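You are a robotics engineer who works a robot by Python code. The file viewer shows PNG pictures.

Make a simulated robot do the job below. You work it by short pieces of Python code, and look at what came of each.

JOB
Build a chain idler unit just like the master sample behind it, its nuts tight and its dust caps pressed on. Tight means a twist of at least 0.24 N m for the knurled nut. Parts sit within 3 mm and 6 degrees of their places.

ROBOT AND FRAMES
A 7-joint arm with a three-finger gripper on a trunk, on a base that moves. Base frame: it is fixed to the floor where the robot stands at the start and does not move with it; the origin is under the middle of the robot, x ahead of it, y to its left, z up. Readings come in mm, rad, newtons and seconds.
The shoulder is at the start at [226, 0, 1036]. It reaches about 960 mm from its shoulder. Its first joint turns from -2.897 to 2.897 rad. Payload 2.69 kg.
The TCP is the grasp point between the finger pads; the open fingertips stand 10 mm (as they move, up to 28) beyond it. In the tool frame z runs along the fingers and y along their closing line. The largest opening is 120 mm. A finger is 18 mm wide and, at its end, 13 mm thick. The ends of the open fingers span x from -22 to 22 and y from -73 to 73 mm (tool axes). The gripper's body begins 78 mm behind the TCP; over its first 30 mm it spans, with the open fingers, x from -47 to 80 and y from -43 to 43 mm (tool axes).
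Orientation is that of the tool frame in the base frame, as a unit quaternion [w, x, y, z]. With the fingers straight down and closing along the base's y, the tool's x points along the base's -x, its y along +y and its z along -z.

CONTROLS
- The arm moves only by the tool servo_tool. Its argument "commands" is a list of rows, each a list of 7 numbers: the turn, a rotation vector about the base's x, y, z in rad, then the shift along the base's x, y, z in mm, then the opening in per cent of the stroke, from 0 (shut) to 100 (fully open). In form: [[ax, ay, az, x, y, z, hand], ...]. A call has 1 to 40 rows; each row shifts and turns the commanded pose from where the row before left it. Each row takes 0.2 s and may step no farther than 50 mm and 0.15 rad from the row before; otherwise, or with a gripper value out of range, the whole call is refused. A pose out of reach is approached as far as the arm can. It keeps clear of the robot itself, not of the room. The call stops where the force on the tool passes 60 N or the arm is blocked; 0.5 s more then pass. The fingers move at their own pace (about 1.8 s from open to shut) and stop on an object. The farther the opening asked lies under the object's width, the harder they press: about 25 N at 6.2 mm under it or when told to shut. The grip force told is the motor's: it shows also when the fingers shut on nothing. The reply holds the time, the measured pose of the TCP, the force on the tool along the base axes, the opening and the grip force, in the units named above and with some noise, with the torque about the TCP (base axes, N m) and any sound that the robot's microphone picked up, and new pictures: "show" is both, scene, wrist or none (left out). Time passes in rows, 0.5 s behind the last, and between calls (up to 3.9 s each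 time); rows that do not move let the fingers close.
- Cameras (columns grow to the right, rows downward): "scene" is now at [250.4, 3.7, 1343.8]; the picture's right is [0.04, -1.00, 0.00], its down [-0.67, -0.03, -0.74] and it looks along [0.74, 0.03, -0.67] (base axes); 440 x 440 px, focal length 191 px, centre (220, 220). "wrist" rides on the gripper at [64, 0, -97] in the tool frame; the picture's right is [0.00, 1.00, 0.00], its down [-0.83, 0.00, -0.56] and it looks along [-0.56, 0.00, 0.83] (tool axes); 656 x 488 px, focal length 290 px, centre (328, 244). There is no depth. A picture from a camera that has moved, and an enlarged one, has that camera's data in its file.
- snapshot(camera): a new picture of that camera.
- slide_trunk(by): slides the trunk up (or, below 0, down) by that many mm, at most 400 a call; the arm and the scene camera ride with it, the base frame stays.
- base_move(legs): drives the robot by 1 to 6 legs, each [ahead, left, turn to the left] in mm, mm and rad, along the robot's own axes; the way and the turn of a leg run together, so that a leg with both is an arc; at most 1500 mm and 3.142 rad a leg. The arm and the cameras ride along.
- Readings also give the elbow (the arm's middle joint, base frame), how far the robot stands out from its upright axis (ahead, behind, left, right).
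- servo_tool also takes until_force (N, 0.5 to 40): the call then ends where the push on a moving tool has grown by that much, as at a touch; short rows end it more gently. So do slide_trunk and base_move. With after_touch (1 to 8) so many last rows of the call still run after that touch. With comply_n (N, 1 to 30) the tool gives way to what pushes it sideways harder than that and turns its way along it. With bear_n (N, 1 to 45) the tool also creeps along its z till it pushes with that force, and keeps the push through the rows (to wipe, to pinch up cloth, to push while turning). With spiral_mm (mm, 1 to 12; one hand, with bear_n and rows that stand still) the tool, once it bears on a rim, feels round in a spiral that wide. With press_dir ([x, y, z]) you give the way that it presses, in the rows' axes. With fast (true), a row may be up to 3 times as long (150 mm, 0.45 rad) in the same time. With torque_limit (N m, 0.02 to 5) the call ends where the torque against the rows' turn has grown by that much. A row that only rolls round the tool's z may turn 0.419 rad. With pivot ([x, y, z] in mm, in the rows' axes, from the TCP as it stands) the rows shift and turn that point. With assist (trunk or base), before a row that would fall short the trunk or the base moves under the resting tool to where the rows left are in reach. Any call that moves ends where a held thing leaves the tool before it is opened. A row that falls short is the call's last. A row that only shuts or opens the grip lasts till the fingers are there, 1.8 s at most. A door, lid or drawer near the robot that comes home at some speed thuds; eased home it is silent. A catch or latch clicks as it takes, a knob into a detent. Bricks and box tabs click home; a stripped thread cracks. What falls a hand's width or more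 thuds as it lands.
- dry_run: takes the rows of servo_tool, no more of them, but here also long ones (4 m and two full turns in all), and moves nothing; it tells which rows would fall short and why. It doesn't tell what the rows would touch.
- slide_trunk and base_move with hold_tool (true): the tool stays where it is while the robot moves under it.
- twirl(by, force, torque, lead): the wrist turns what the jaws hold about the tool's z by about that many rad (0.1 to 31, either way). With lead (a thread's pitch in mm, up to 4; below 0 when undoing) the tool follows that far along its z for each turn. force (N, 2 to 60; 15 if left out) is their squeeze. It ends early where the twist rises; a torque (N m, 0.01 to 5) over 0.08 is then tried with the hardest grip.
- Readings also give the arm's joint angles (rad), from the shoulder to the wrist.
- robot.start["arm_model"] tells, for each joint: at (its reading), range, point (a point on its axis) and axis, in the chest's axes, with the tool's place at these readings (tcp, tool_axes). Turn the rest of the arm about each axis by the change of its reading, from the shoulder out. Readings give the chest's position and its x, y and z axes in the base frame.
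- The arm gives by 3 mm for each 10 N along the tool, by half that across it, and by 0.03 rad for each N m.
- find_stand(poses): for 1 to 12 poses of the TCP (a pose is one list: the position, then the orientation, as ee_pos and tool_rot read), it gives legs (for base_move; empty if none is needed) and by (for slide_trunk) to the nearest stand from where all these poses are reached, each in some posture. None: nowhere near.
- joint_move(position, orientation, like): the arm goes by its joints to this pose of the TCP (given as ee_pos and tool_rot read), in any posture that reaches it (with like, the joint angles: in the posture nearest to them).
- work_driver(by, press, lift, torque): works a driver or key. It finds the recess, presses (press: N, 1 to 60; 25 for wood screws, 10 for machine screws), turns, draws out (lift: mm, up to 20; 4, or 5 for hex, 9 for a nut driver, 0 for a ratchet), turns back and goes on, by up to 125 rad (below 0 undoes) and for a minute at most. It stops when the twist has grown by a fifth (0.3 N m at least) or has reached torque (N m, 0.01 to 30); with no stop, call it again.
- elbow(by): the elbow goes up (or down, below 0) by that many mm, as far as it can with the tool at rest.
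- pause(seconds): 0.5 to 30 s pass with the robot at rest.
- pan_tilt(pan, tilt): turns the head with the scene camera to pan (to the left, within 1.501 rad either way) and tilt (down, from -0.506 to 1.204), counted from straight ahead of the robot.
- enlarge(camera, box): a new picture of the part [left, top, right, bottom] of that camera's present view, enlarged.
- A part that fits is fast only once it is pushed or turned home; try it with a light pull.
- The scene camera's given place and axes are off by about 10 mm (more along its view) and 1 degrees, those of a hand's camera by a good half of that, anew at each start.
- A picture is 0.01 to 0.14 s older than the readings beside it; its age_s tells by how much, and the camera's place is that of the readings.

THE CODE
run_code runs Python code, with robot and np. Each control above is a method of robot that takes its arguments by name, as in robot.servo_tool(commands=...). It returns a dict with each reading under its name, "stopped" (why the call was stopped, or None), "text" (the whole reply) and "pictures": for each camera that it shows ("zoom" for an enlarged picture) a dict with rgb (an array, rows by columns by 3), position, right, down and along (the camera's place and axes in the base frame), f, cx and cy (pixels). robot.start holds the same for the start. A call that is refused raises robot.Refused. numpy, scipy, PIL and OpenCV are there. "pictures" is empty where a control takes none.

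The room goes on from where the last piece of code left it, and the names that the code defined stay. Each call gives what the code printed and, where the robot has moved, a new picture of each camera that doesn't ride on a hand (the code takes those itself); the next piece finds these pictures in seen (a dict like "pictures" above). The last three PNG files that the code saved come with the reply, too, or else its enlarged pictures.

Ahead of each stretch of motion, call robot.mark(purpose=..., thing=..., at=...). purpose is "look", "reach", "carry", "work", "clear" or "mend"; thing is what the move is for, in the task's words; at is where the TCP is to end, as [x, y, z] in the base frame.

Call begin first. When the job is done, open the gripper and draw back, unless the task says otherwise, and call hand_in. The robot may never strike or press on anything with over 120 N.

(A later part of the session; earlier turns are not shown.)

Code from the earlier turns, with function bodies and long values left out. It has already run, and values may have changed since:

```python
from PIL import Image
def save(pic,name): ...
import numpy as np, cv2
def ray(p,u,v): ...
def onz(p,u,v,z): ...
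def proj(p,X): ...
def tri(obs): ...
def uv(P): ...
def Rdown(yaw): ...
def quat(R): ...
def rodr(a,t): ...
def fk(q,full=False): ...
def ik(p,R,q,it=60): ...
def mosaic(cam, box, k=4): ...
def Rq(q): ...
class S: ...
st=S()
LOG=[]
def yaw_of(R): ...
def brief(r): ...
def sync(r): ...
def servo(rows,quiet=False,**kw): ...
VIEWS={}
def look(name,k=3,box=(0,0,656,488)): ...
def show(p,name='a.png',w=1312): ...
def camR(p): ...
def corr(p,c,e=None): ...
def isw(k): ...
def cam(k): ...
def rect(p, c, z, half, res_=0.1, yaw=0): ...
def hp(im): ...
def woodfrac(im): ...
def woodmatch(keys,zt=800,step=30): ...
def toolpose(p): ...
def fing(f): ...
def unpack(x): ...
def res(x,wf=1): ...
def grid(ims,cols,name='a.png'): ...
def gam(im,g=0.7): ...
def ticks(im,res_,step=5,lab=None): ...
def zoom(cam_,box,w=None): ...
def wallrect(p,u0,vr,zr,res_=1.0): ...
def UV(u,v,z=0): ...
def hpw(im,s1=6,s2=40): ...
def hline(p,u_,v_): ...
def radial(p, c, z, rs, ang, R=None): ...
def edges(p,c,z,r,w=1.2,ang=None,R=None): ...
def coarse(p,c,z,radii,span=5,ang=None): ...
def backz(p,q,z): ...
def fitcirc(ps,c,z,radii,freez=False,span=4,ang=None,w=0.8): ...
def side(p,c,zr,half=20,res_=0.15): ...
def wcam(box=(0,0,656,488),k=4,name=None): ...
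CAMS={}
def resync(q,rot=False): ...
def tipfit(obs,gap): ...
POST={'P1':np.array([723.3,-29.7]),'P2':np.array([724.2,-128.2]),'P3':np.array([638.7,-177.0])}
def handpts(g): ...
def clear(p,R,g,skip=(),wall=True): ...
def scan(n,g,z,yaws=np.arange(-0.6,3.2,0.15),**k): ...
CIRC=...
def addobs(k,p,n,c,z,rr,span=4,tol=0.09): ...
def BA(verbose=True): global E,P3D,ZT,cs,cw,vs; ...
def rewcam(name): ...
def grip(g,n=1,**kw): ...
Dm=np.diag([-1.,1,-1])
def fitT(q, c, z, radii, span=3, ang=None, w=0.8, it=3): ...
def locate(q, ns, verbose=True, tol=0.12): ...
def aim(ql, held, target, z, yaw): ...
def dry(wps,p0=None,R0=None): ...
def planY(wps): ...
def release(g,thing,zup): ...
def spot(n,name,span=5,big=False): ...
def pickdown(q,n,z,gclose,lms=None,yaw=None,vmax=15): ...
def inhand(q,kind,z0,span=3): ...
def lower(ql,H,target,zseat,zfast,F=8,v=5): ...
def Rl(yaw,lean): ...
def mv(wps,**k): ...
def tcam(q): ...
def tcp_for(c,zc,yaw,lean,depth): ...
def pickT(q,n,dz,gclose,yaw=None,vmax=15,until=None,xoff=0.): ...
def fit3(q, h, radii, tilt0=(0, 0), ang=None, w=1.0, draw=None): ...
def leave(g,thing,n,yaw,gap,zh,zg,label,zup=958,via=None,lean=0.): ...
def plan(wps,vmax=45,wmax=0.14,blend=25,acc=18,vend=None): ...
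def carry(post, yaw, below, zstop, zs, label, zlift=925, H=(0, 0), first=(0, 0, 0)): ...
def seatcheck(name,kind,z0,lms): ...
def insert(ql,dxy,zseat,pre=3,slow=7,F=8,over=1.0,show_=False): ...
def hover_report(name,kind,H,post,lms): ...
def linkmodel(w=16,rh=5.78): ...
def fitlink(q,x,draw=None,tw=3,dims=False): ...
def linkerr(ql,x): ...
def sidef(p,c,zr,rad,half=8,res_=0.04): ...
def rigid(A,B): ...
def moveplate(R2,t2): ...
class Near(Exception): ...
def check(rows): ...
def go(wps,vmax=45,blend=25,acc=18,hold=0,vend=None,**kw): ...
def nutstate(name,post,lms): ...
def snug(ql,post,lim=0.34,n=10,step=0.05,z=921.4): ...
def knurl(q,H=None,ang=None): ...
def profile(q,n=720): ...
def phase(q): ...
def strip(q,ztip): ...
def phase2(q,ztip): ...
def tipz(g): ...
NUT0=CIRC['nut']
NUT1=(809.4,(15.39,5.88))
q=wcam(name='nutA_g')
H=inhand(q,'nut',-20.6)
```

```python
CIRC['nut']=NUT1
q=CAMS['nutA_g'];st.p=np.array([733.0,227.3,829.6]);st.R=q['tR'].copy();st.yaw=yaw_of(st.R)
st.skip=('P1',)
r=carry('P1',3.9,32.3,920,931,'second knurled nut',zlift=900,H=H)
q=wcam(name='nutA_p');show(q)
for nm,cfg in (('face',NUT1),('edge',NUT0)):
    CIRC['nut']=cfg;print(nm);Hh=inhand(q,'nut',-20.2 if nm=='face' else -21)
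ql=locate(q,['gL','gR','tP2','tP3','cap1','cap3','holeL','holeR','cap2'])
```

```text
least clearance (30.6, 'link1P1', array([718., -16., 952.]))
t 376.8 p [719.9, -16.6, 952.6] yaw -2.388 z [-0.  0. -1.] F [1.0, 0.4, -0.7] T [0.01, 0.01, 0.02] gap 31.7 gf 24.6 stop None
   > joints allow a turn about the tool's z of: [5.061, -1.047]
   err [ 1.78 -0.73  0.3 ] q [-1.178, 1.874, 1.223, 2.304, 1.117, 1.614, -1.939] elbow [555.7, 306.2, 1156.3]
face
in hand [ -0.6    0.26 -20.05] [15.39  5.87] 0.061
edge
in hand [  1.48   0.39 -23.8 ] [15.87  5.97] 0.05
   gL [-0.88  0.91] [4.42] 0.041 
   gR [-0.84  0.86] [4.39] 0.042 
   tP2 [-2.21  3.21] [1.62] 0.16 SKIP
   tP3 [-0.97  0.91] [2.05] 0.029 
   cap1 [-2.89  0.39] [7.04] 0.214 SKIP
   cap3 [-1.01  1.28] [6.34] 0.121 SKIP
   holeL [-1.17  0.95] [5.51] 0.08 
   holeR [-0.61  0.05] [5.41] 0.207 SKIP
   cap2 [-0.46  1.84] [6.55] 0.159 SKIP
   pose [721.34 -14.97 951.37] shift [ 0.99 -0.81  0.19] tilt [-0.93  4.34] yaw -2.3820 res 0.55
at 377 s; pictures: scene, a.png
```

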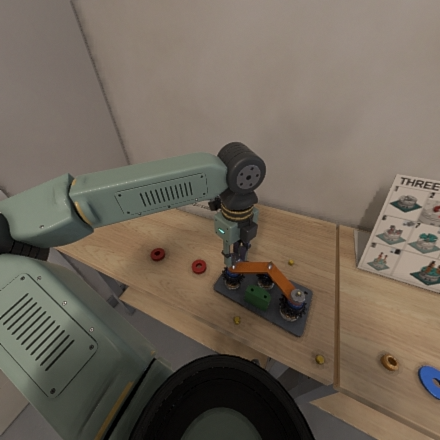

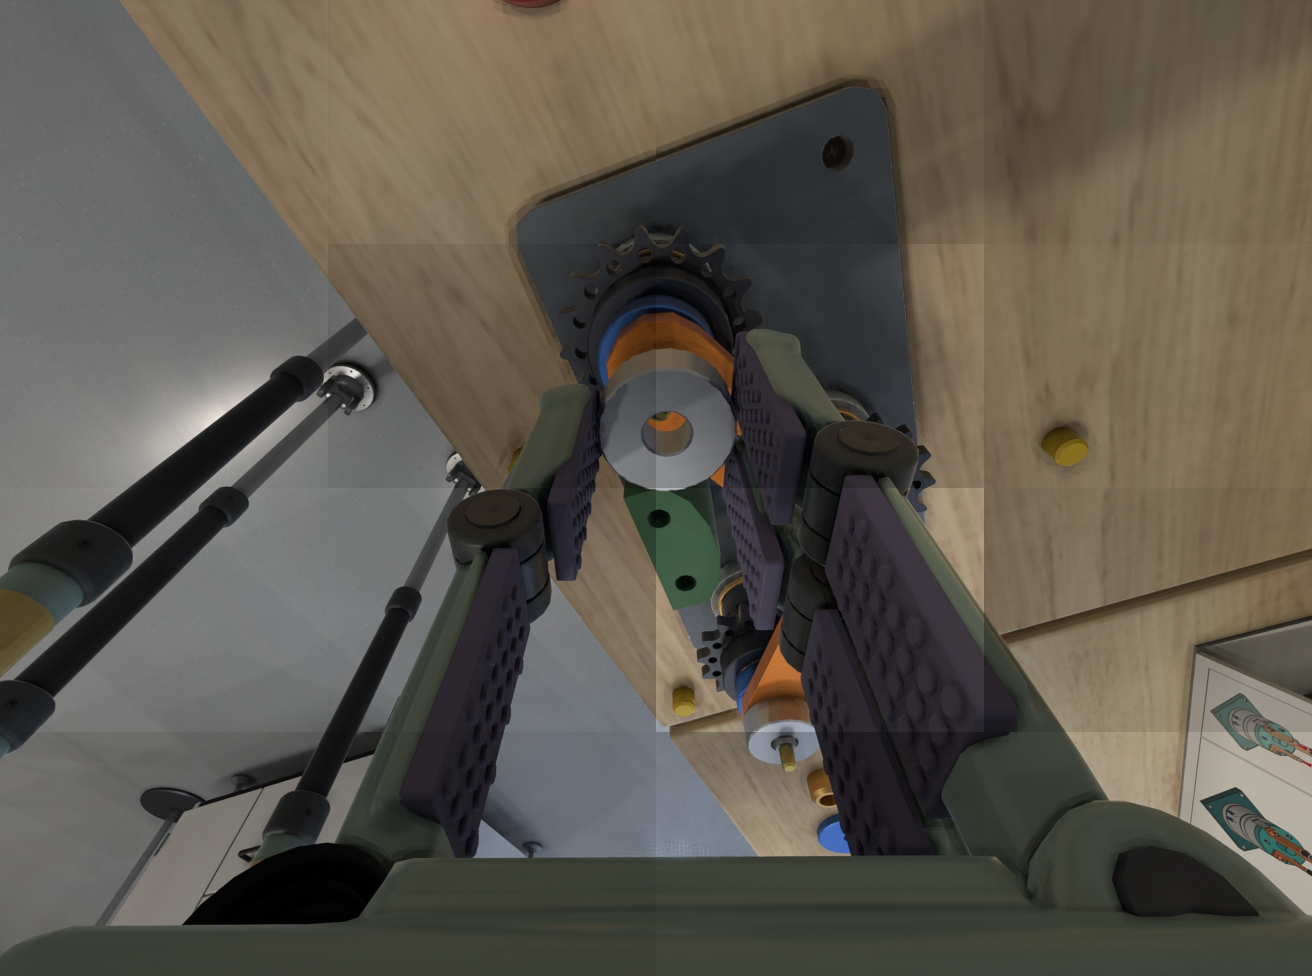

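```python
CIRC['nut']=NUT1;H=np.array([-0.63,0.26,-20.05])
T=aim(ql,H,POST['P1'],939.5,3.9);print(T-ql['tp'])
st.yaw=3.901
r=mv([([T[0],T[1],949],3.9,None),(T,3.9,None)],vmax=5,acc=4,blend=2,until_force=5)
q=wcam(name='nutA_p2');show(q)
Hh=inhand(q,'nut',-20.2)
ql=locate(q,['gL','gR','tP3','cap3','holeL','cap2'])
print('nut',ql['tp']+ql['tR']@Dm.T@Hh)
```

```text
[ -3.16  -0.87 -11.87]
   least clearance (17.8, 'link1P1', array([718., -16., 940.]))
t 377.9 p [716.6, -17.2, 940.7] yaw -2.388 z [-0. -0. -1.] F [-0.7, 0.1, -1.3] T [0.02, 0.0, -0.02] gap 31.7 gf 24.5 stop None
   > joints allow a turn about the tool's z of: [5.061, -1.047]
   err [-1.58 -1.36  1.2 ] q [-1.183, 1.861, 1.244, 2.33, 1.136, 1.592, -1.95] elbow [554.6, 306.6, 1153.3]
in hand [ -0.49   0.3  -20.14] [15.39  5.78] 0.054
   gL [-2.4  -0.51] [4.42] 0.03 
   gR [-2.49 -0.55] [4.4] 0.038 
   tP3 [-3.1  -0.74] [2.06] 0.043 
   cap3 [-3.09 -0.22] [6.39] 0.09 
   holeL [-2.42 -0.89] [5.53] 0.078 
   cap2 [-2.05 -0.95] [6.5] 0.198 SKIP
   pose [717.32 -16.54 939.81] shift [ 2.33  0.57 -0.04] tilt [ 1.37 -6.25] yaw -2.3821 res 0.74
nut [717.91 -16.54 919.67]
at 378 s; pictures: scene, a.png
```

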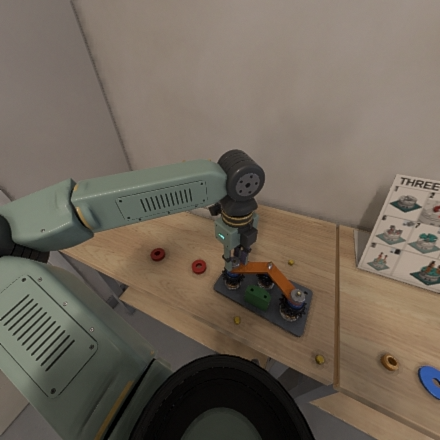

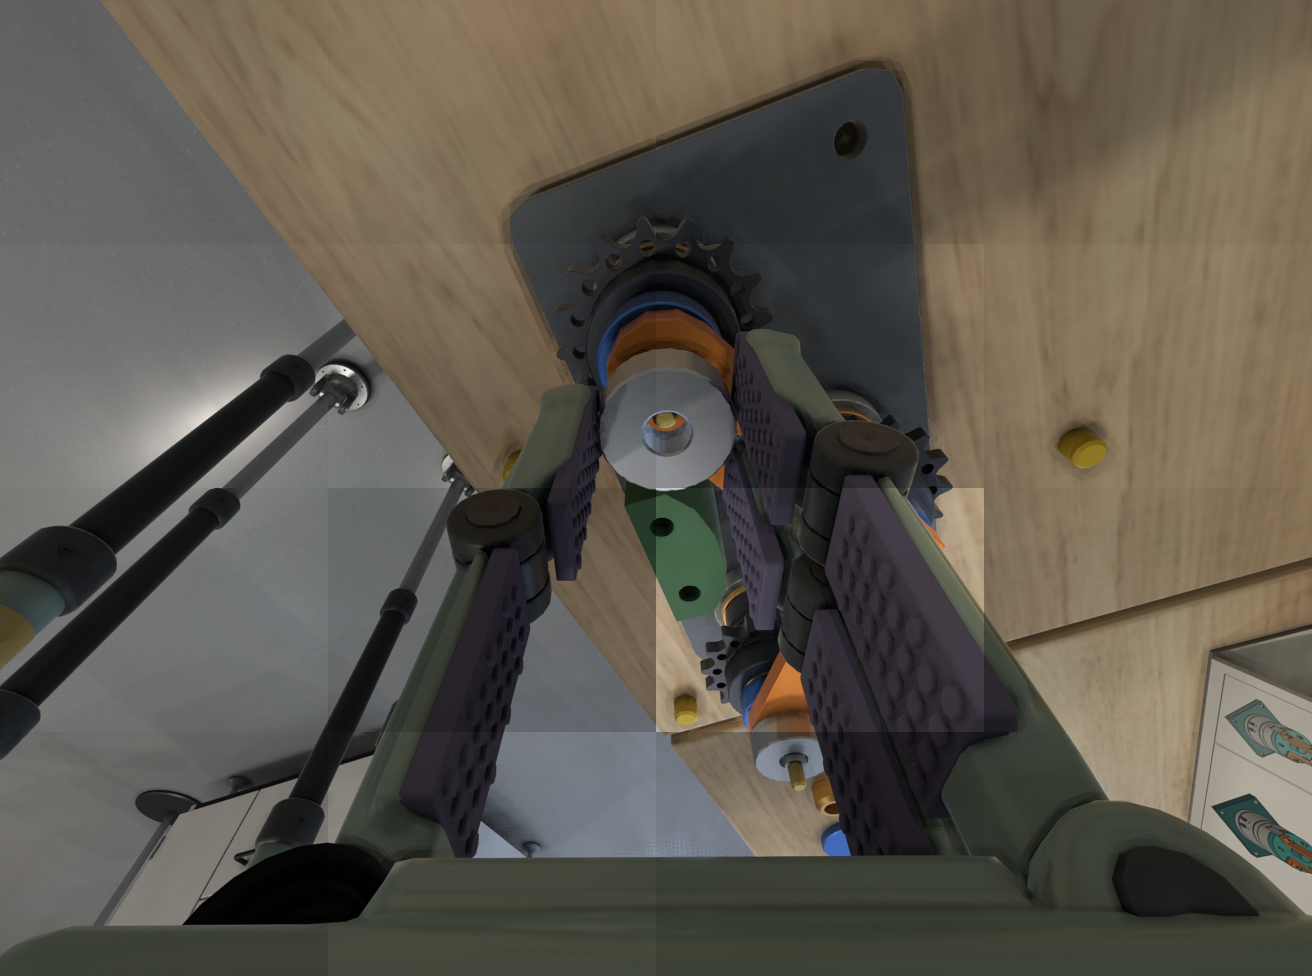

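```python
g=st.g/1.2
rows=[[0,0,0,0.8,0.8,-1.0,g]]+[[0,0,0,0,0,-2.0,g]]*2+[[0,0,0,0,0,-1.3,g]]*5
r=servo(rows,until_force=4)
q=wcam(name='nutA_p3');show(q)
Hh=inhand(q,'nut',-20.2)
ql=locate(q,['gL','gR','tP3','cap3','holeL','cap2'])
print('nut',ql['tp']+ql['tR']@Dm.T@Hh)
```

```text
t 379.9 p [716.8, -17.0, 930.8] yaw -2.390 z [-0. -0. -1.] F [0.7, 1.4, -3.6] T [0.04, 0.01, 0.0] gap 31.7 gf 24.0 stop stopped in row 7: the force on the tool changed by as much as was asked; the commanded pose now lies on the row's line, as far along as the tool got
   > joints allow a turn about the tool's z of: [5.061, -1.047]
   > stopped in row 7: the force on the tool changed by as much as was asked; the commanded pose now lies on the row's line, as far along as the tool got
in hand [ -0.75   0.24 -20.11] [15.39  5.87] 0.051
   gL [ 0.34 -0.43] [4.41] 0.036 
   gR [ 0.45 -0.36] [4.37] 0.037 
   tP3 [0.52 0.36] [2.02] 0.035 
   cap3 [0.84 0.01] [6.32] 0.073 SKIP
   holeL [-0.59 -0.64] [5.5] 0.069 
   cap2 [0.67 2.04] [7.17] 0.046 SKIP
   pose [718.   -15.72 930.87] shift [0.27 0.92 0.93] tilt [-0.65 -3.79] yaw -2.3833 res 0.71
nut [718.7  -15.45 910.76]
at 380 s; pictures: scene, a.png
```

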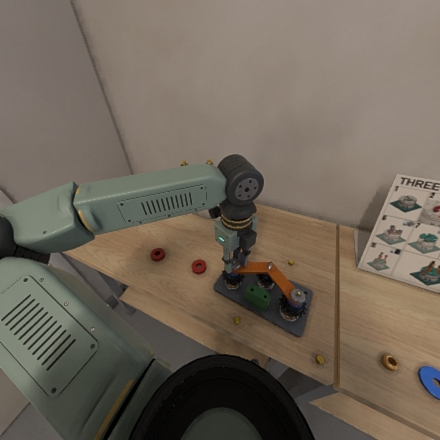

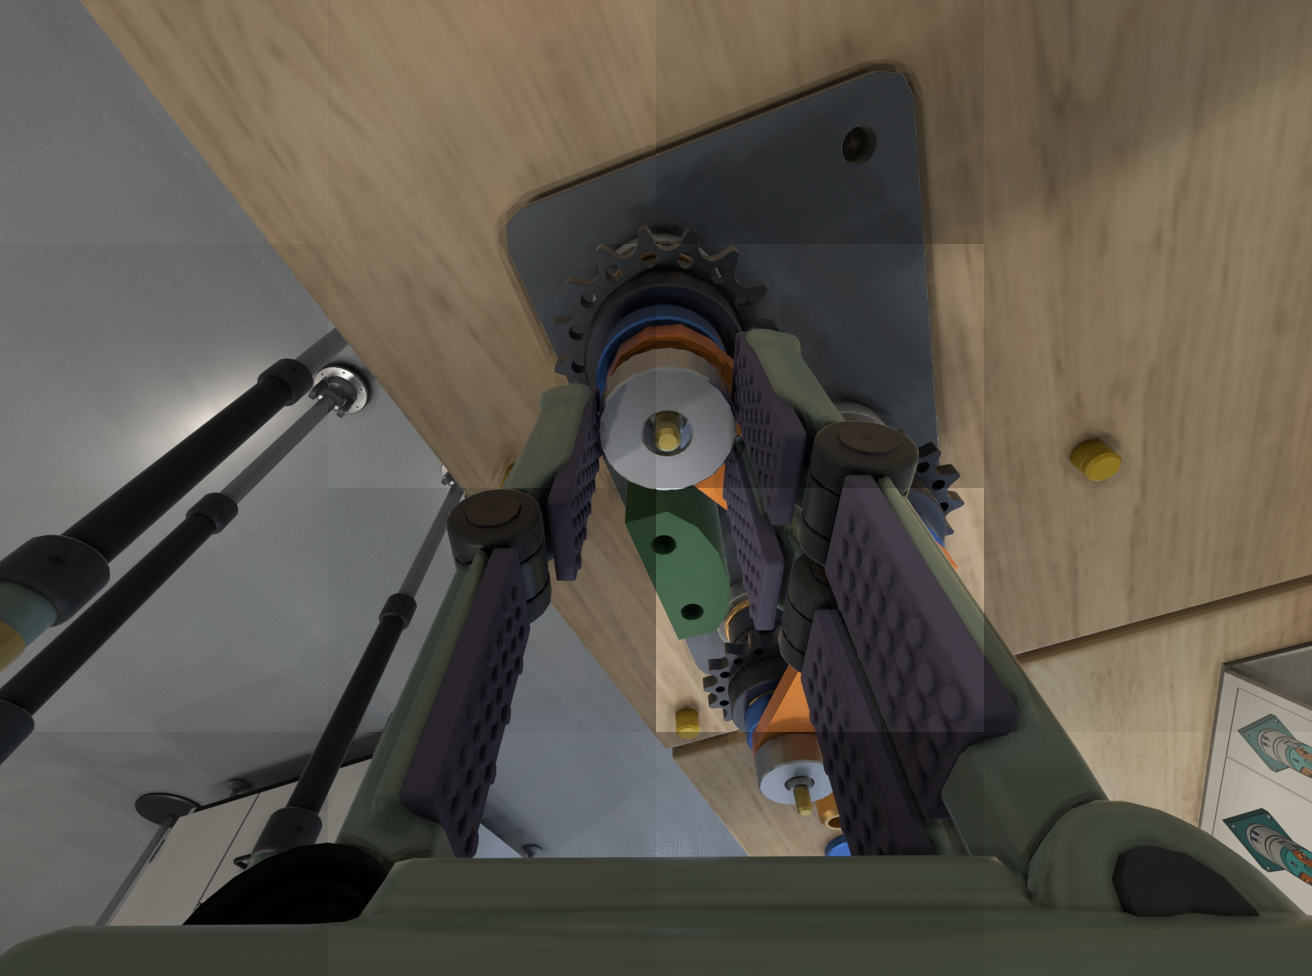

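```python
robot.mark(purpose='work',thing='second knurled nut',at=[718.8,-15.6,923.5])
TW=[]
def tw(by,**k):
    r=robot.twirl(by=by,**k);st.last=r;TW.append(r);LOG.append(r);print(r['text'][:1500]);return r
r=tw(31,force=15,torque=0.36,lead=1.5)
q,ql=nutstate('nutA_t1','P1',['gL','gR','tP1','tP2','tP3','cap1','cap3','holeL','holeR','cap2'])
```

```text
time: 441.1
ee_pos: [716.1, -17.1, 932.3]
tool_rot: [-0.004, 0.4, 0.916, 0.001]
force: [-0.7, 0.6, 0.2]
mean force: [0.02, 0.06, -0.12]
ft_torque: [0.0, -0.01, -0.01]
finger_gap: 47.2
finger_force: 0.1
joint angles: [-1.007, 1.445, 1.087, 2.33, 1.311, 2.011, 2.62]
elbow: [613.1, 289.4, 1006.7]
trunk travel left (down, up): [-613.0, 1.0]
robot x, y, heading: [168.2, 2.4, 0.006]
stands out: [597.0, 306.0, 360.0, 306.0]
chest position: [296.2, 2.5, 1036.4]
chest axes: [[1.0, 0.0046, 0.0], [-0.0046, 1.0, 0.0], [0.0, 0.0, 1.0]]
head pan, tilt: [0.04, 0.74]
fingers rolled: 20.42
strokes: 7
hand [717.79 -15.19 930.32] yaw -0.82 off [-1.02  0.4 ] nut top edge z (size, axis, res) [(906.9, 906.45, 0.14), (906.89, 906.45, 0.12), (906.94, 906.47, 0.12)]
at 441 s; pictures: scene, a.png
```

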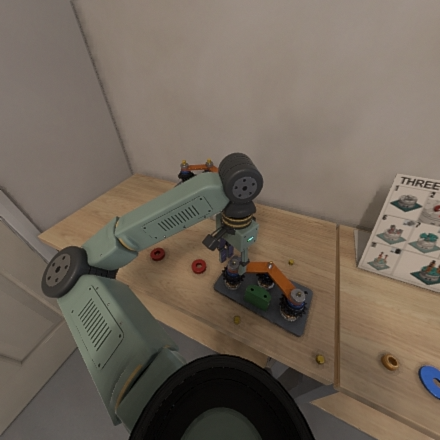

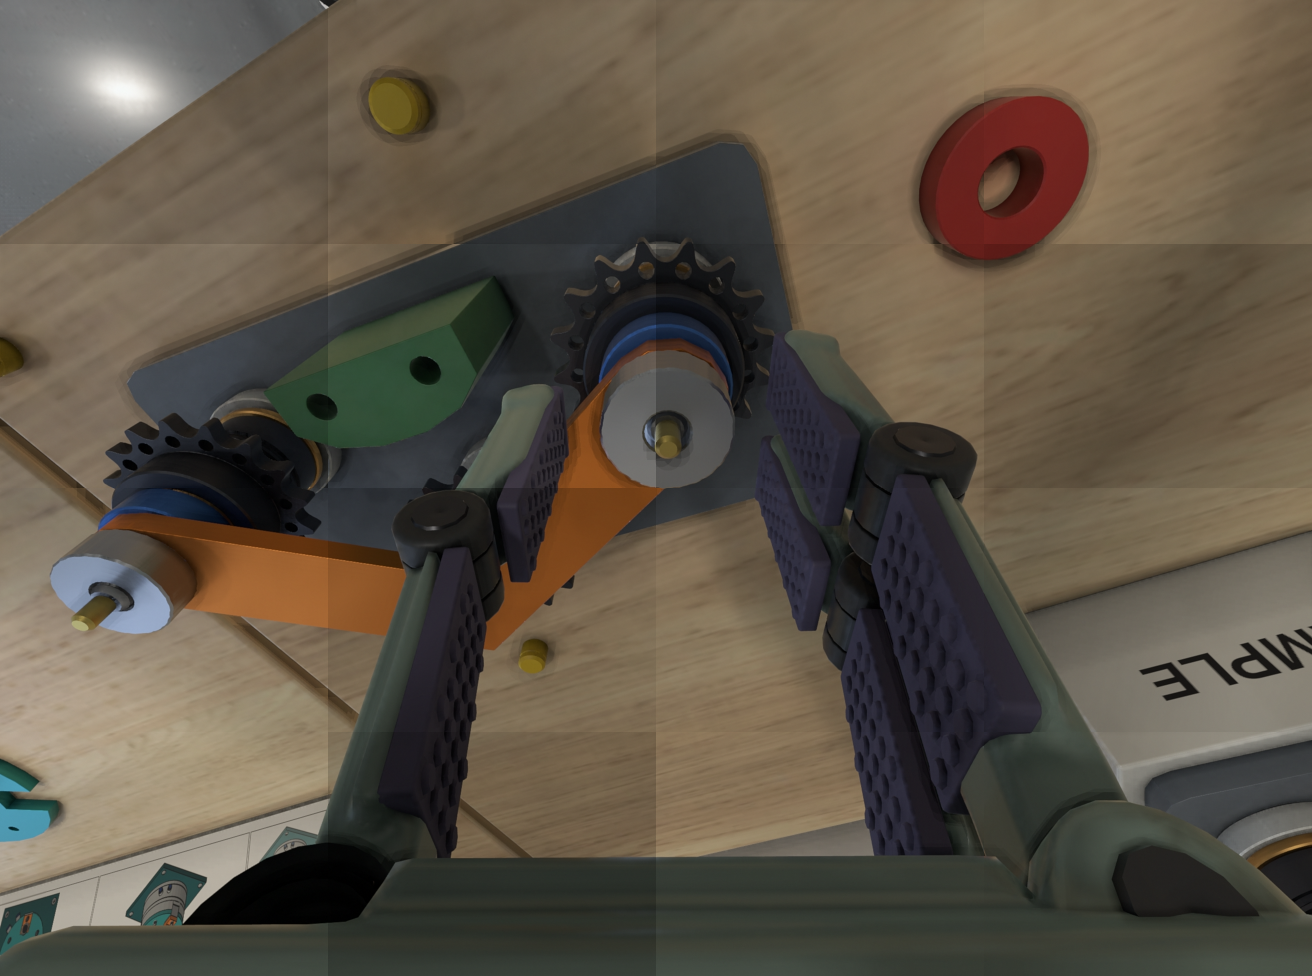

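```python
q=wcam(name='nutA_t1b');ql=locate(q,['gL','gR','tP1','tP3','cap1','cap2','redB'])
for cfg in (NUT0,NUT1):
    CIRC['nut']=cfg;Hh=inhand(q,'nut',-23.5);print('nut',ql['tp']+ql['tR']@Dm.T@Hh)
print(q['tp'],CAMS['nutA_t1']['tp'])
Image.fromarray(gam(q['rgb'])[600:1040,1120:1560]).resize((1100,1100),Image.LANCZOS).save('a.png')
```

```text
gL [-0.91  0.21] [4.43] 0.045 
   gR [-0.97  0.28] [4.45] 0.043 
   tP1 [-0.93 -0.04] [2.21] 0.068 
   tP3 [-1.33  0.58] [2.01] 0.023 
   cap1 [-1.28  0.53] [6.48] 0.12 SKIP
   cap2 [-0.76  1.49] [6.86] 0.153 SKIP
   redB [-1.08 -0.14] [23.92 10.29] 0.026 
   pose [717.83 -15.08 930.64] shift [0.94 0.01 0.18] tilt [-7.19  4.71] yaw -0.8198 res 1.35
in hand [  0.7    0.48 -23.82] [15.88  5.44] 0.094
nut [718.48 -15.15 906.82]
in hand [  0.94   0.46 -23.38] [15.39  5.84] 0.141
nut [718.63 -15.34 907.26]
[716.89 -15.09 930.46] [716.89 -15.09 930.46]
at 441 s; pictures: a.png
```

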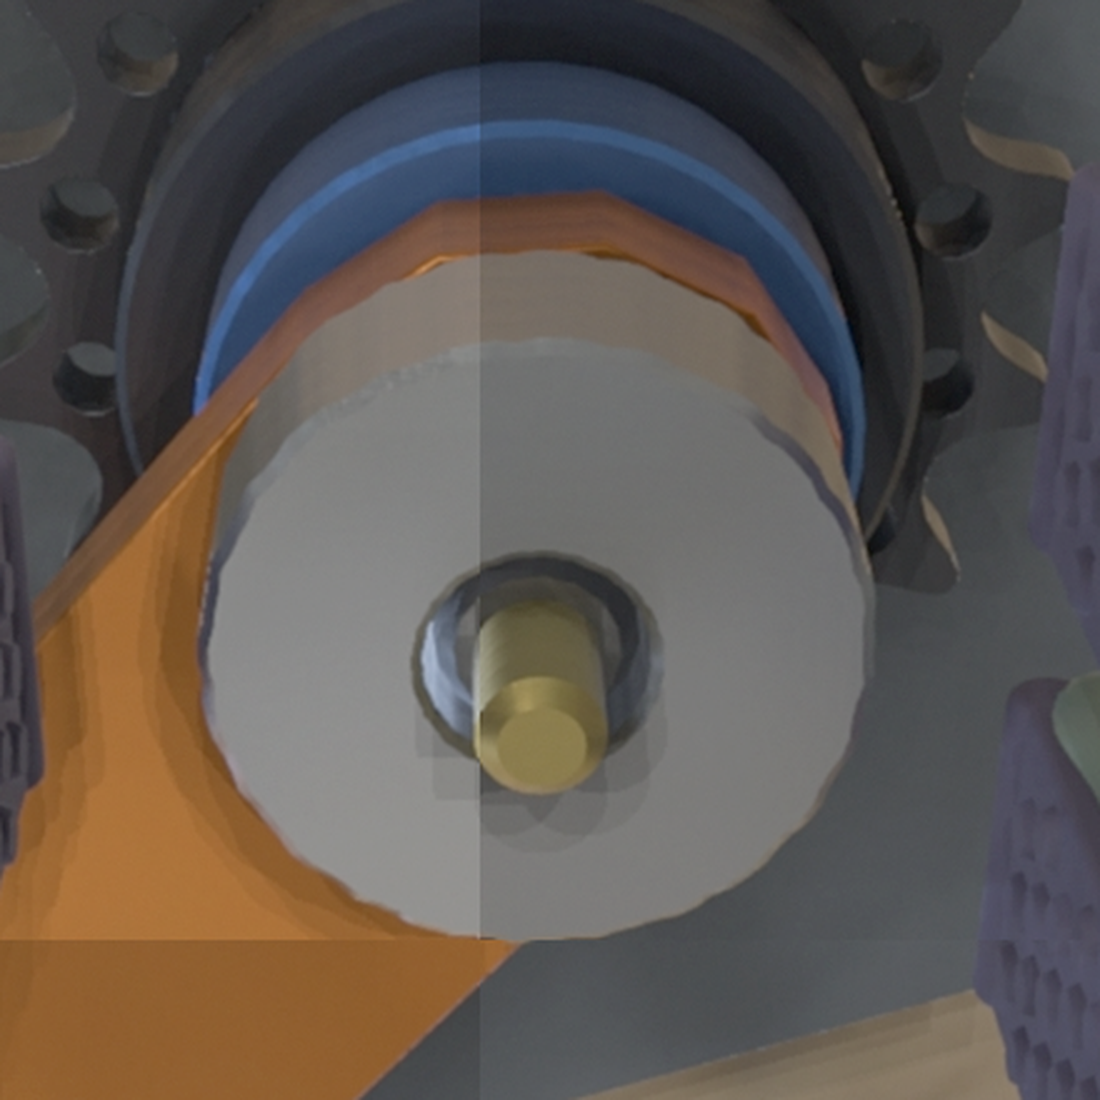

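```python
for k in list(CAMS)[-22:]:
    q_=CAMS[k];print(k,q_['tp'],round(yaw_of(q_['tR']),2),q_['r']['time'],q_['r']['ee_pos'],q_['r']['joint angles'][-1],q_['r']['elbow'],{a:b for a,b in q_['r'].items() if a in('fingers rolled','strokes','stopped')})
```

```text
h16b [ 640.03 -165.61  940.05] -2.58 211.3 [639.1, -166.6, 939.9] -2.306 [675.6, 190.9, 1166.3] {'stopped': None}
s16 [ 636.9  -164.71  933.1 ] -2.58 213.3 [636.7, -166.4, 934.8] -2.314 [676.2, 193.3, 1163.5] {'stopped': None}
s16b [ 636.93 -164.21  930.48] -2.59 214.6 [637.9, -166.6, 931.4] -2.313 [674.1, 194.3, 1159.5] {'stopped': "stopped in row 4: the force on the tool changed by as much as was asked; the commanded pose now lies on the row's line, as far along as the tool got"}
t16a [ 639.02 -165.24  928.65] 0.98 241.9 [638.3, -166.7, 928.9] 0.349 [693.7, 187.3, 1123.4] {'stopped': None, 'fingers rolled': 9.006, 'strokes': 4}
t16b [ 637.8  -166.55  922.86] -1.47 309.9 [636.8, -168.2, 924.3] 2.669 [727.0, 146.9, 1013.6] {'stopped': None, 'fingers rolled': 21.293, 'strokes': 8}
t16c [ 638.45 -166.08  922.02] 1.42 342.1 [638.0, -167.8, 923.3] -0.045 [673.4, 185.9, 1169.8] {'stopped': 'it turns too hard, or the strokes slip, at about 0.28 N m', 'fingers rolled': 3.194, 'strokes': 4}
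k1 [ 637.93 -166.03  921.51] 0.94 347.8 [638.3, -166.4, 923.4] 0.414 [687.3, 192.0, 1135.2] {'stopped': None}
k2 [ 638.9  -166.24  922.44] 0.82 350.1 [638.1, -166.8, 923.4] 0.522 [692.7, 189.0, 1128.3] {'stopped': None}
k3 [ 638.44 -165.03  921.46] 0.11 352.4 [638.3, -166.0, 923.5] 1.199 [702.0, 187.2, 1100.5] {'stopped': None}
t16d [ 638.23 -163.7   921.54] 0.11 354.8 [640.5, -164.1, 923.3] 1.203 [699.6, 185.9, 1099.8] {'stopped': None}
k4 [ 639.11 -165.8   923.54] 0.11 356.1 [640.1, -166.0, 924.8] 1.199 [702.8, 186.7, 1102.6] {'stopped': None}
k5 [ 638.41 -166.09  923.19] -0.12 358.4 [638.3, -168.0, 923.2] 1.431 [698.0, 186.9, 1111.0] {'stopped': None}
p16 [ 641.3  -165.59  935.44] -0.13 360.7 [639.7, -165.6, 936.7] 1.456 [698.1, 185.0, 1112.7] {'stopped': None}
k6 [ 639.99 -165.93  933.31] -0.13 362.5 [639.9, -166.8, 933.3] 1.447 [698.7, 184.3, 1114.9] {'stopped': None}
k7 [ 638.37 -165.68  932.35] -0.44 365.4 [639.8, -166.9, 934.0] 1.74 [704.6, 184.1, 1095.7] {'stopped': None}
nutA_h [735.72 229.68 858.53] 2.99 371.4 [736.8, 228.6, 858.1] -0.283 [400.6, 350.4, 1139.7] {'stopped': None}
nutA_g [732.77 227.6  828.51] 3.0 374.1 [733.1, 227.0, 829.8] -0.311 [401.4, 352.6, 1123.8] {'stopped': None}
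nutA_p [720.35 -14.16 951.18] -2.38 376.8 [719.9, -16.6, 952.6] -1.939 [555.7, 306.2, 1156.3] {'stopped': None}
nutA_p2 [714.99 -17.11 939.85] -2.38 377.9 [716.6, -17.2, 940.7] -1.95 [554.6, 306.6, 1153.3] {'stopped': None}
nutA_p3 [717.73 -16.64 929.95] -2.38 379.9 [716.8, -17.0, 930.8] -1.951 [552.1, 306.9, 1148.4] {'stopped': "stopped in row 7: the force on the tool changed by as much as was asked; the commanded pose now lies on the row's line, as far along as the tool got"}
nutA_t1 [716.89 -15.09 930.46] -0.82 441.1 [716.1, -17.1, 932.3] 2.62 [613.1, 289.4, 1006.7] {'stopped': None, 'fingers rolled': 20.42, 'strokes': 7}
nutA_t1b [716.89 -15.09 930.46] -0.82 441.1 [716.1, -17.1, 932.3] 2.62 [613.1, 289.4, 1006.7] {'stopped': None, 'fingers rolled': 20.42, 'strokes': 7}
at 441 s; pictures: none, as the robot has not moved
```

```python
T=aim(ql,(0,0.3),POST['P1'],927.6,-0.82);d=T-ql['tp'];print(d)
r=servo([[0,0,0,float(d[0]),float(d[1]),float(d[2]),47.2/1.2]])
r=tw(24,force=15,torque=0.36,lead=1.5)
CIRC['nut']=NUT0
q,ql=nutstate('nutA_t2','P1',['gL','gR','tP1','tP2','tP3','cap1','cap3','holeL','holeR','cap2','redB'])
```

```text
[ 0.77 -0.72 -3.04]
t 441.8 p [718.3, -17.7, 927.3] yaw -0.823 z [-0.01  0.01 -1.  ] F [-0.4, 0.2, 0.3] T [-0.02, -0.01, 0.01] gap 47.2 gf 0.1 stop None
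   > joints allow a turn about the tool's z of: [0.349, -4.014]
time: 517.5
ee_pos: [722.1, -16.5, 933.3]
tool_rot: [0.004, 0.729, -0.685, -0.007]
force: [0.3, -0.3, -0.9]
mean force: [4.22, 0.59, -1.01]
ft_torque: [-0.01, 0.02, -0.03]
finger_gap: 0.2
finger_force: 20.8
joint angles: [-1.148, 1.801, 1.251, 2.311, 1.175, 1.649, 0.302]
elbow: [565.4, 303.3, 1126.8]
trunk travel left (down, up): [-614.0, -1.0]
robot x, y, heading: [168.1, 2.4, 0.006]
stands out: [602.0, 306.0, 368.0, 306.0]
chest position: [296.5, 1.0, 1037.3]
chest axes: [[1.0, 0.0046, 0.0], [-0.0046, 1.0, 0.0], [0.0, 0.0, 1.0]]
head pan, tilt: [0.04, 0.74]
fingers rolled: 14.818
strokes: 7
stopped: the grip shut on nothing
hand [722.92 -16.48 933.43] yaw 1.636 off [ 4.1  -0.88] nut top edge z (size, axis, res) [(916.34, 907.09, 0.2), (913.56, 907.89, 0.26), (916.23, 912.79, 0.28)]
at 518 s; pictures: scene, a.png
```

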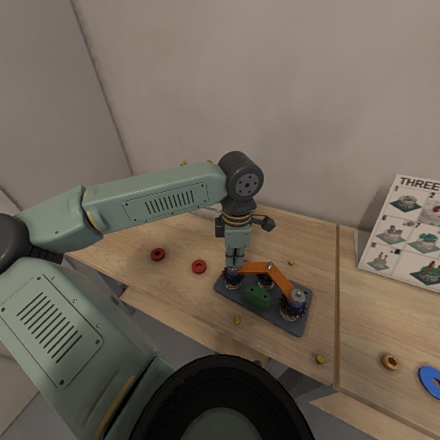

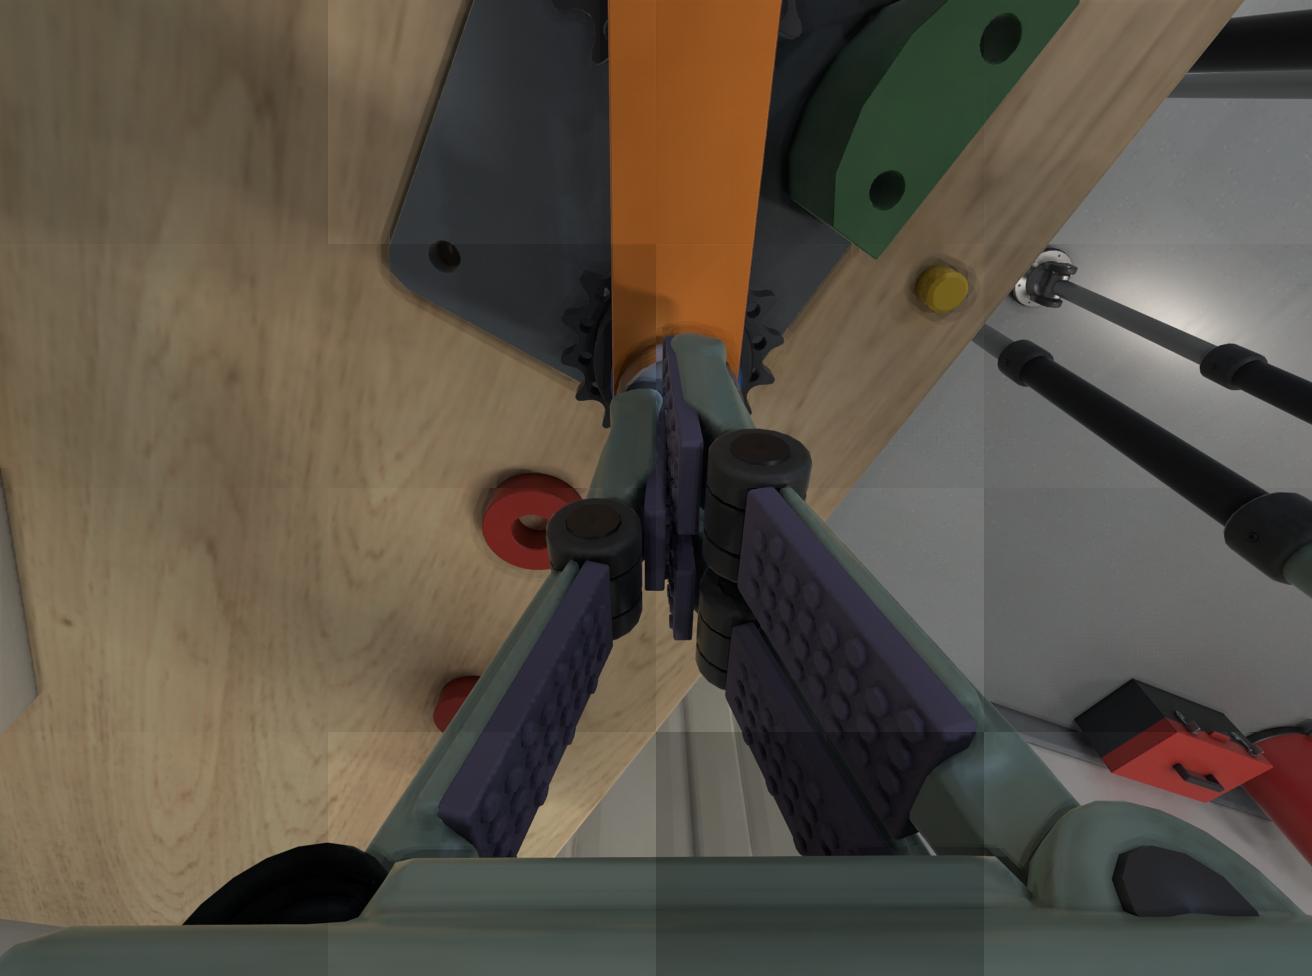

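```python
q=wcam(name='nutA_t2b');ql=locate(q,['gL','gR','holeL','cap1','redB','redA'])
print(q['tp'],q['tR'][:2,2]*1000)
Image.fromarray(gam(q['rgb'])[560:1100,1100:1640]).resize((1080,1080),Image.LANCZOS).save('a.png')
z=zoom('scene',[205,225,295,315]);show(gam(z['rgb']),'b.png',900)
```

```text
gL [-1.64  0.38] [4.5] 0.05 
   gR [-1.64  0.29] [4.52] 0.042 
   holeL [-2.01  0.34] [5.5] 0.049 
   cap1 [-2.14  0.54] [6.54] 0.101 
   redB [-2.12  0.16] [23.88 10.25] 0.039 
   redA [-1.69 -3.17] [23.82 10.2 ] 0.302 SKIP
   pose [722.91 -16.48 933.42] shift [ 1.49 -0.37  0.13] tilt [-12.3    3.09] yaw 1.6357 res 0.95
[721.42 -16.11 933.29] [-15.42   3.35]
at 518 s; pictures: a.png, b.png
```

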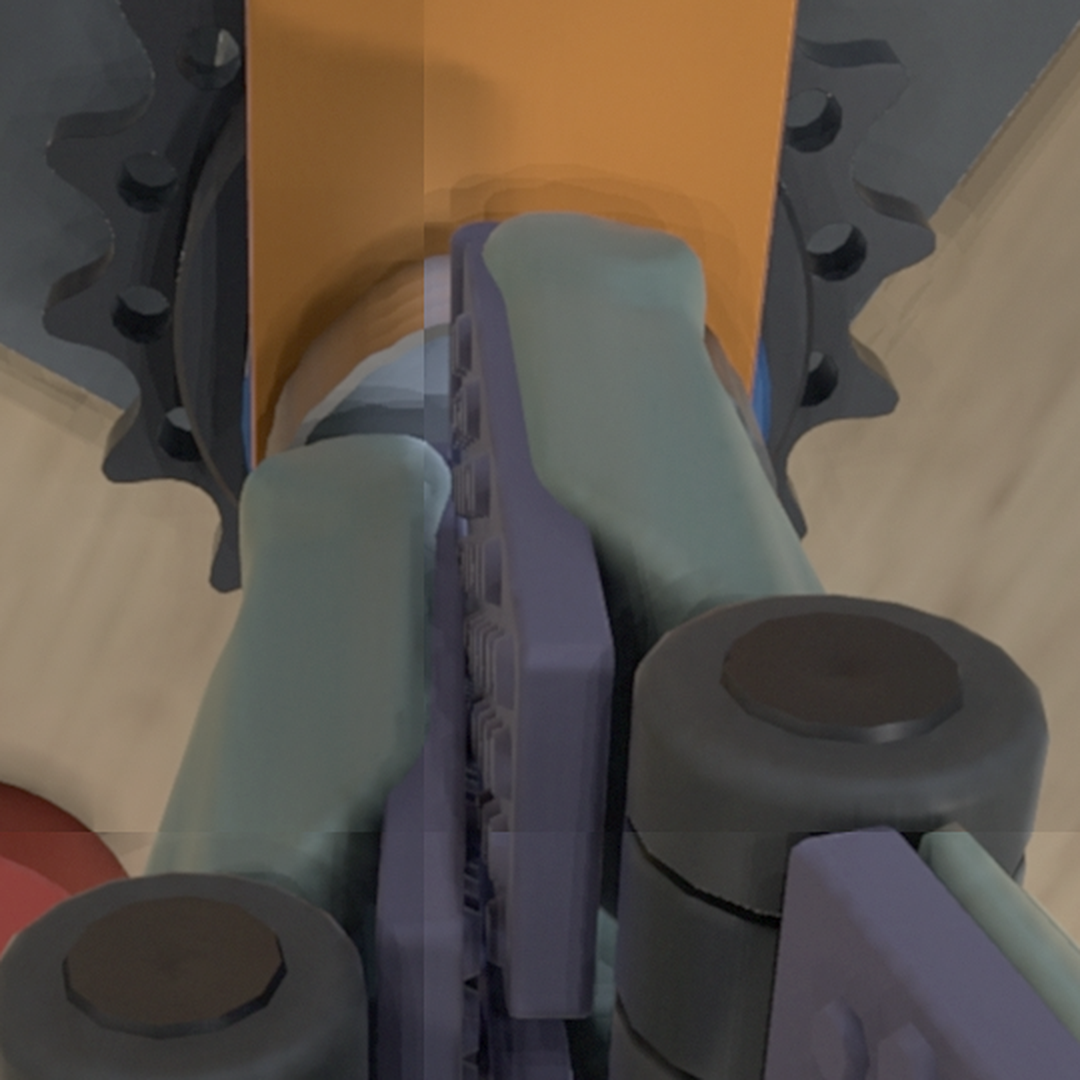

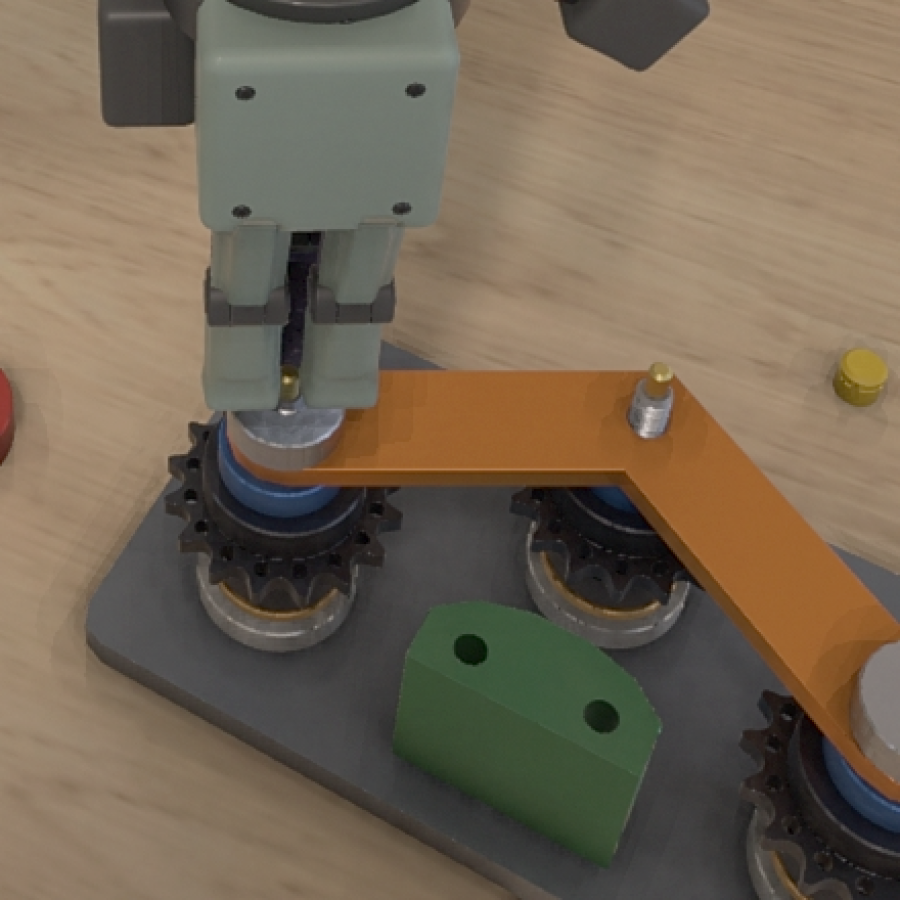

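```python
robot.mark(purpose='mend',thing='second knurled nut',at=[718.8,-15.6,924.0])
r=grip(44)
q=wcam(name='nutA_t3');show(q);ql=locate(q,['gL','gR','holeL','cap1','redB','tP1'])
for cfg in (NUT0,NUT1):
    CIRC['nut']=cfg;Hh=inhand(q,'nut',-30,span=5);print('nut',ql['tp']+ql['tR']@Dm.T@Hh)
CIRC['nut']=NUT0
```

```text
t 519.1 p [721.8, -18.3, 935.8] yaw 1.632 z [-0.01  0.   -1.  ] F [0.8, 0.6, -0.2] T [0.04, 0.04, -0.01] gap 44.4 gf 0.0 stop None
   > mean force: [0.41, 0.01, 0.15]
   > joints allow a turn about the tool's z of: [2.793, -1.571]
   gL [-1.73  0.52] [4.5] 0.051 
   gR [-1.83  0.42] [4.51] 0.055 
   holeL [-1.63  0.34] [5.51] 0.048 
   cap1 [-1.96  0.74] [6.61] 0.118 
   redB [-1.37  0.38] [24.09 10.59] 0.161 SKIP
   tP1 [-1.92 -3.17] [2.] 0.116 
   pose [723.13 -16.29 935.72] shift [ 1.99 -0.17  0.21] tilt [-13.64   0.08] yaw 1.6361 res 25.29
in hand [  1.15   3.35 -32.78] [15.88  5.48] 0.102
nut [719.26 -15.36 902.99]
in hand [ -0.84   3.15 -28.81] [15.39  5.41] 0.098
nut [719.64 -17.33 906.95]
at 519 s; pictures: scene, a.png
```

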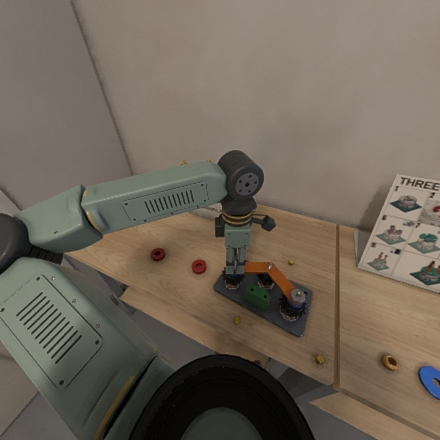

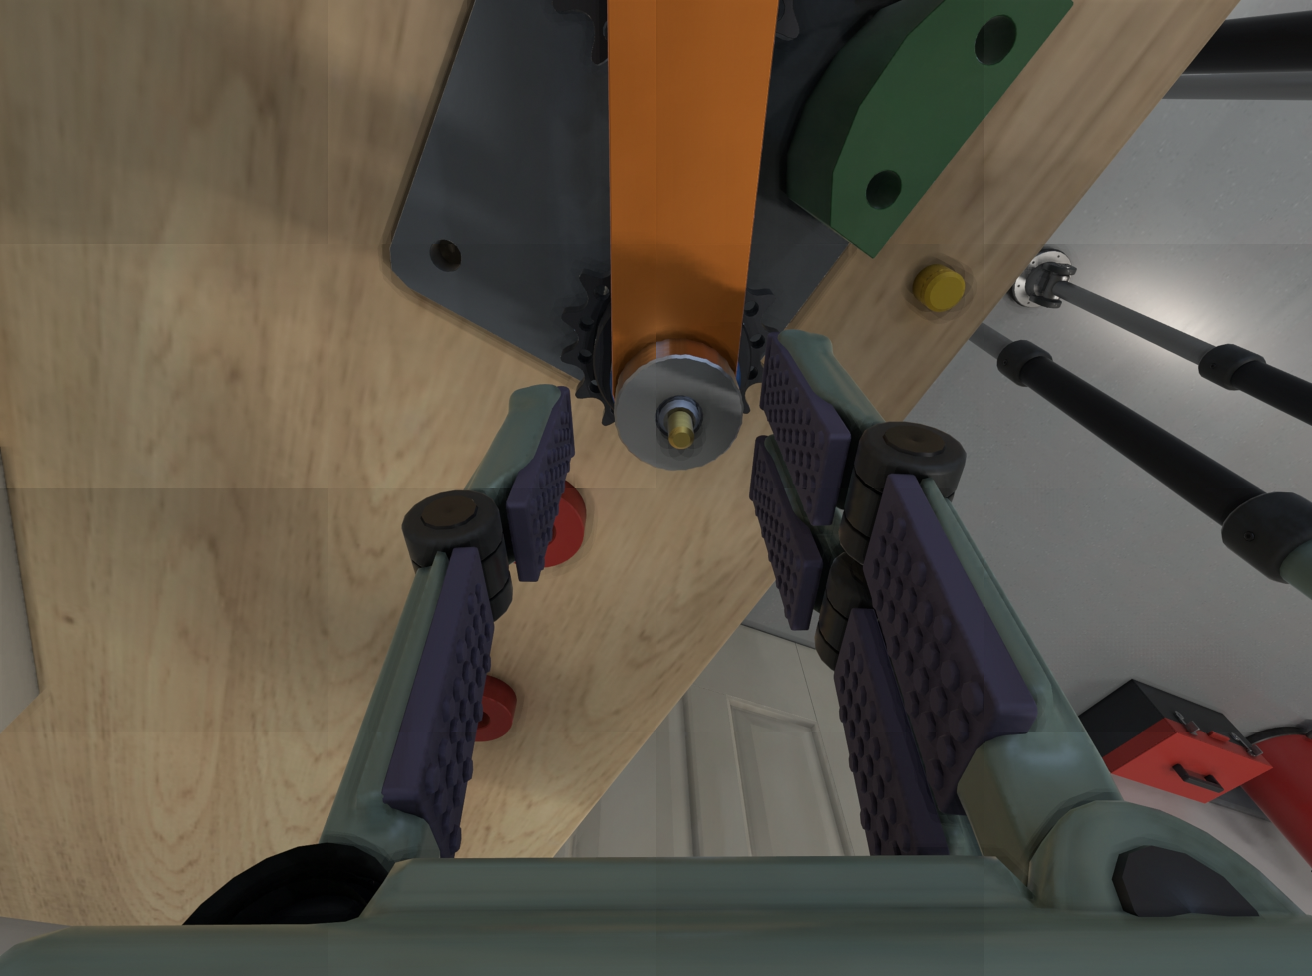

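```python
ql=locate(q,['gL','gR','holeL','cap1'],verbose=False);print(ql['tp'])
q_,ql_=nutstate('nutA_t3b','P1',['gL','gR','holeL','cap1'])
st.yaw=yaw_of(ql['tR']);st.g=44.4
T=aim(ql,(0,0.35),POST['P1'],924.3,st.yaw);print(T-ql['tp'])
st.skip=('P1','topP1','link2P1');st.margin=1.5
r=mv([([T[0],T[1],933],st.yaw,44),(T,st.yaw,40)],vmax=5,acc=4,blend=2,until_force=6)
st.margin=4
q=wcam(name='nutA_t4');show(q);ql=locate(q,['gL','gR','holeL','cap1','redB'])
Hh=inhand(q,'nut',-21.3,span=3);print('nut',ql['tp']+ql['tR']@Dm.T@Hh)
```

```text
[722.63 -16.52 935.18]
hand [722.63 -16.52 935.19] yaw 1.636 off [ 3.81 -0.93] nut top edge z (size, axis, res) [(917.91, 908.73, 0.25), (916.96, 911.15, 0.3), (915.05, 914.45, 0.3)]
[ -3.47   0.95 -10.88]
   least clearance (16.2, 'link1P1', array([719., -16., 924.]))
t 521.1 p [717.4, -15.2, 924.2] yaw 1.633 z [ 0.  0. -1.] F [0.8, -0.5, 0.5] T [-0.01, 0.03, 0.0] gap 40.3 gf 0.1 stop None
   > joints allow a turn about the tool's z of: [2.793, -1.745]
   err [-1.76  0.37 -0.1 ] q [-1.162, 1.791, 1.264, 2.346, 1.203, 1.632, 0.288] elbow [561.8, 310.5, 1126.3]
   gL [-1.31  0.25] [4.52] 0.056 
   gR [-1.37  0.03] [4.53] 0.049 
   holeL [-0.88  0.4 ] [5.53] 0.044 
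   cap1 [-1.74  0.64] [6.52] 0.095 
   redB [-1.22  1.02] [23.84 10.37] 0.281 SKIP
   pose [718.02 -15.89 924.28] shift [ 0.91 -0.13 -0.83] tilt [3.03 4.26] yaw 1.6355 res 1.22
in hand [  0.23  -0.58 -21.82] [15.88  5.53] 0.103
nut [718.65 -15.53 902.46]
at 521 s; pictures: scene, a.png
```

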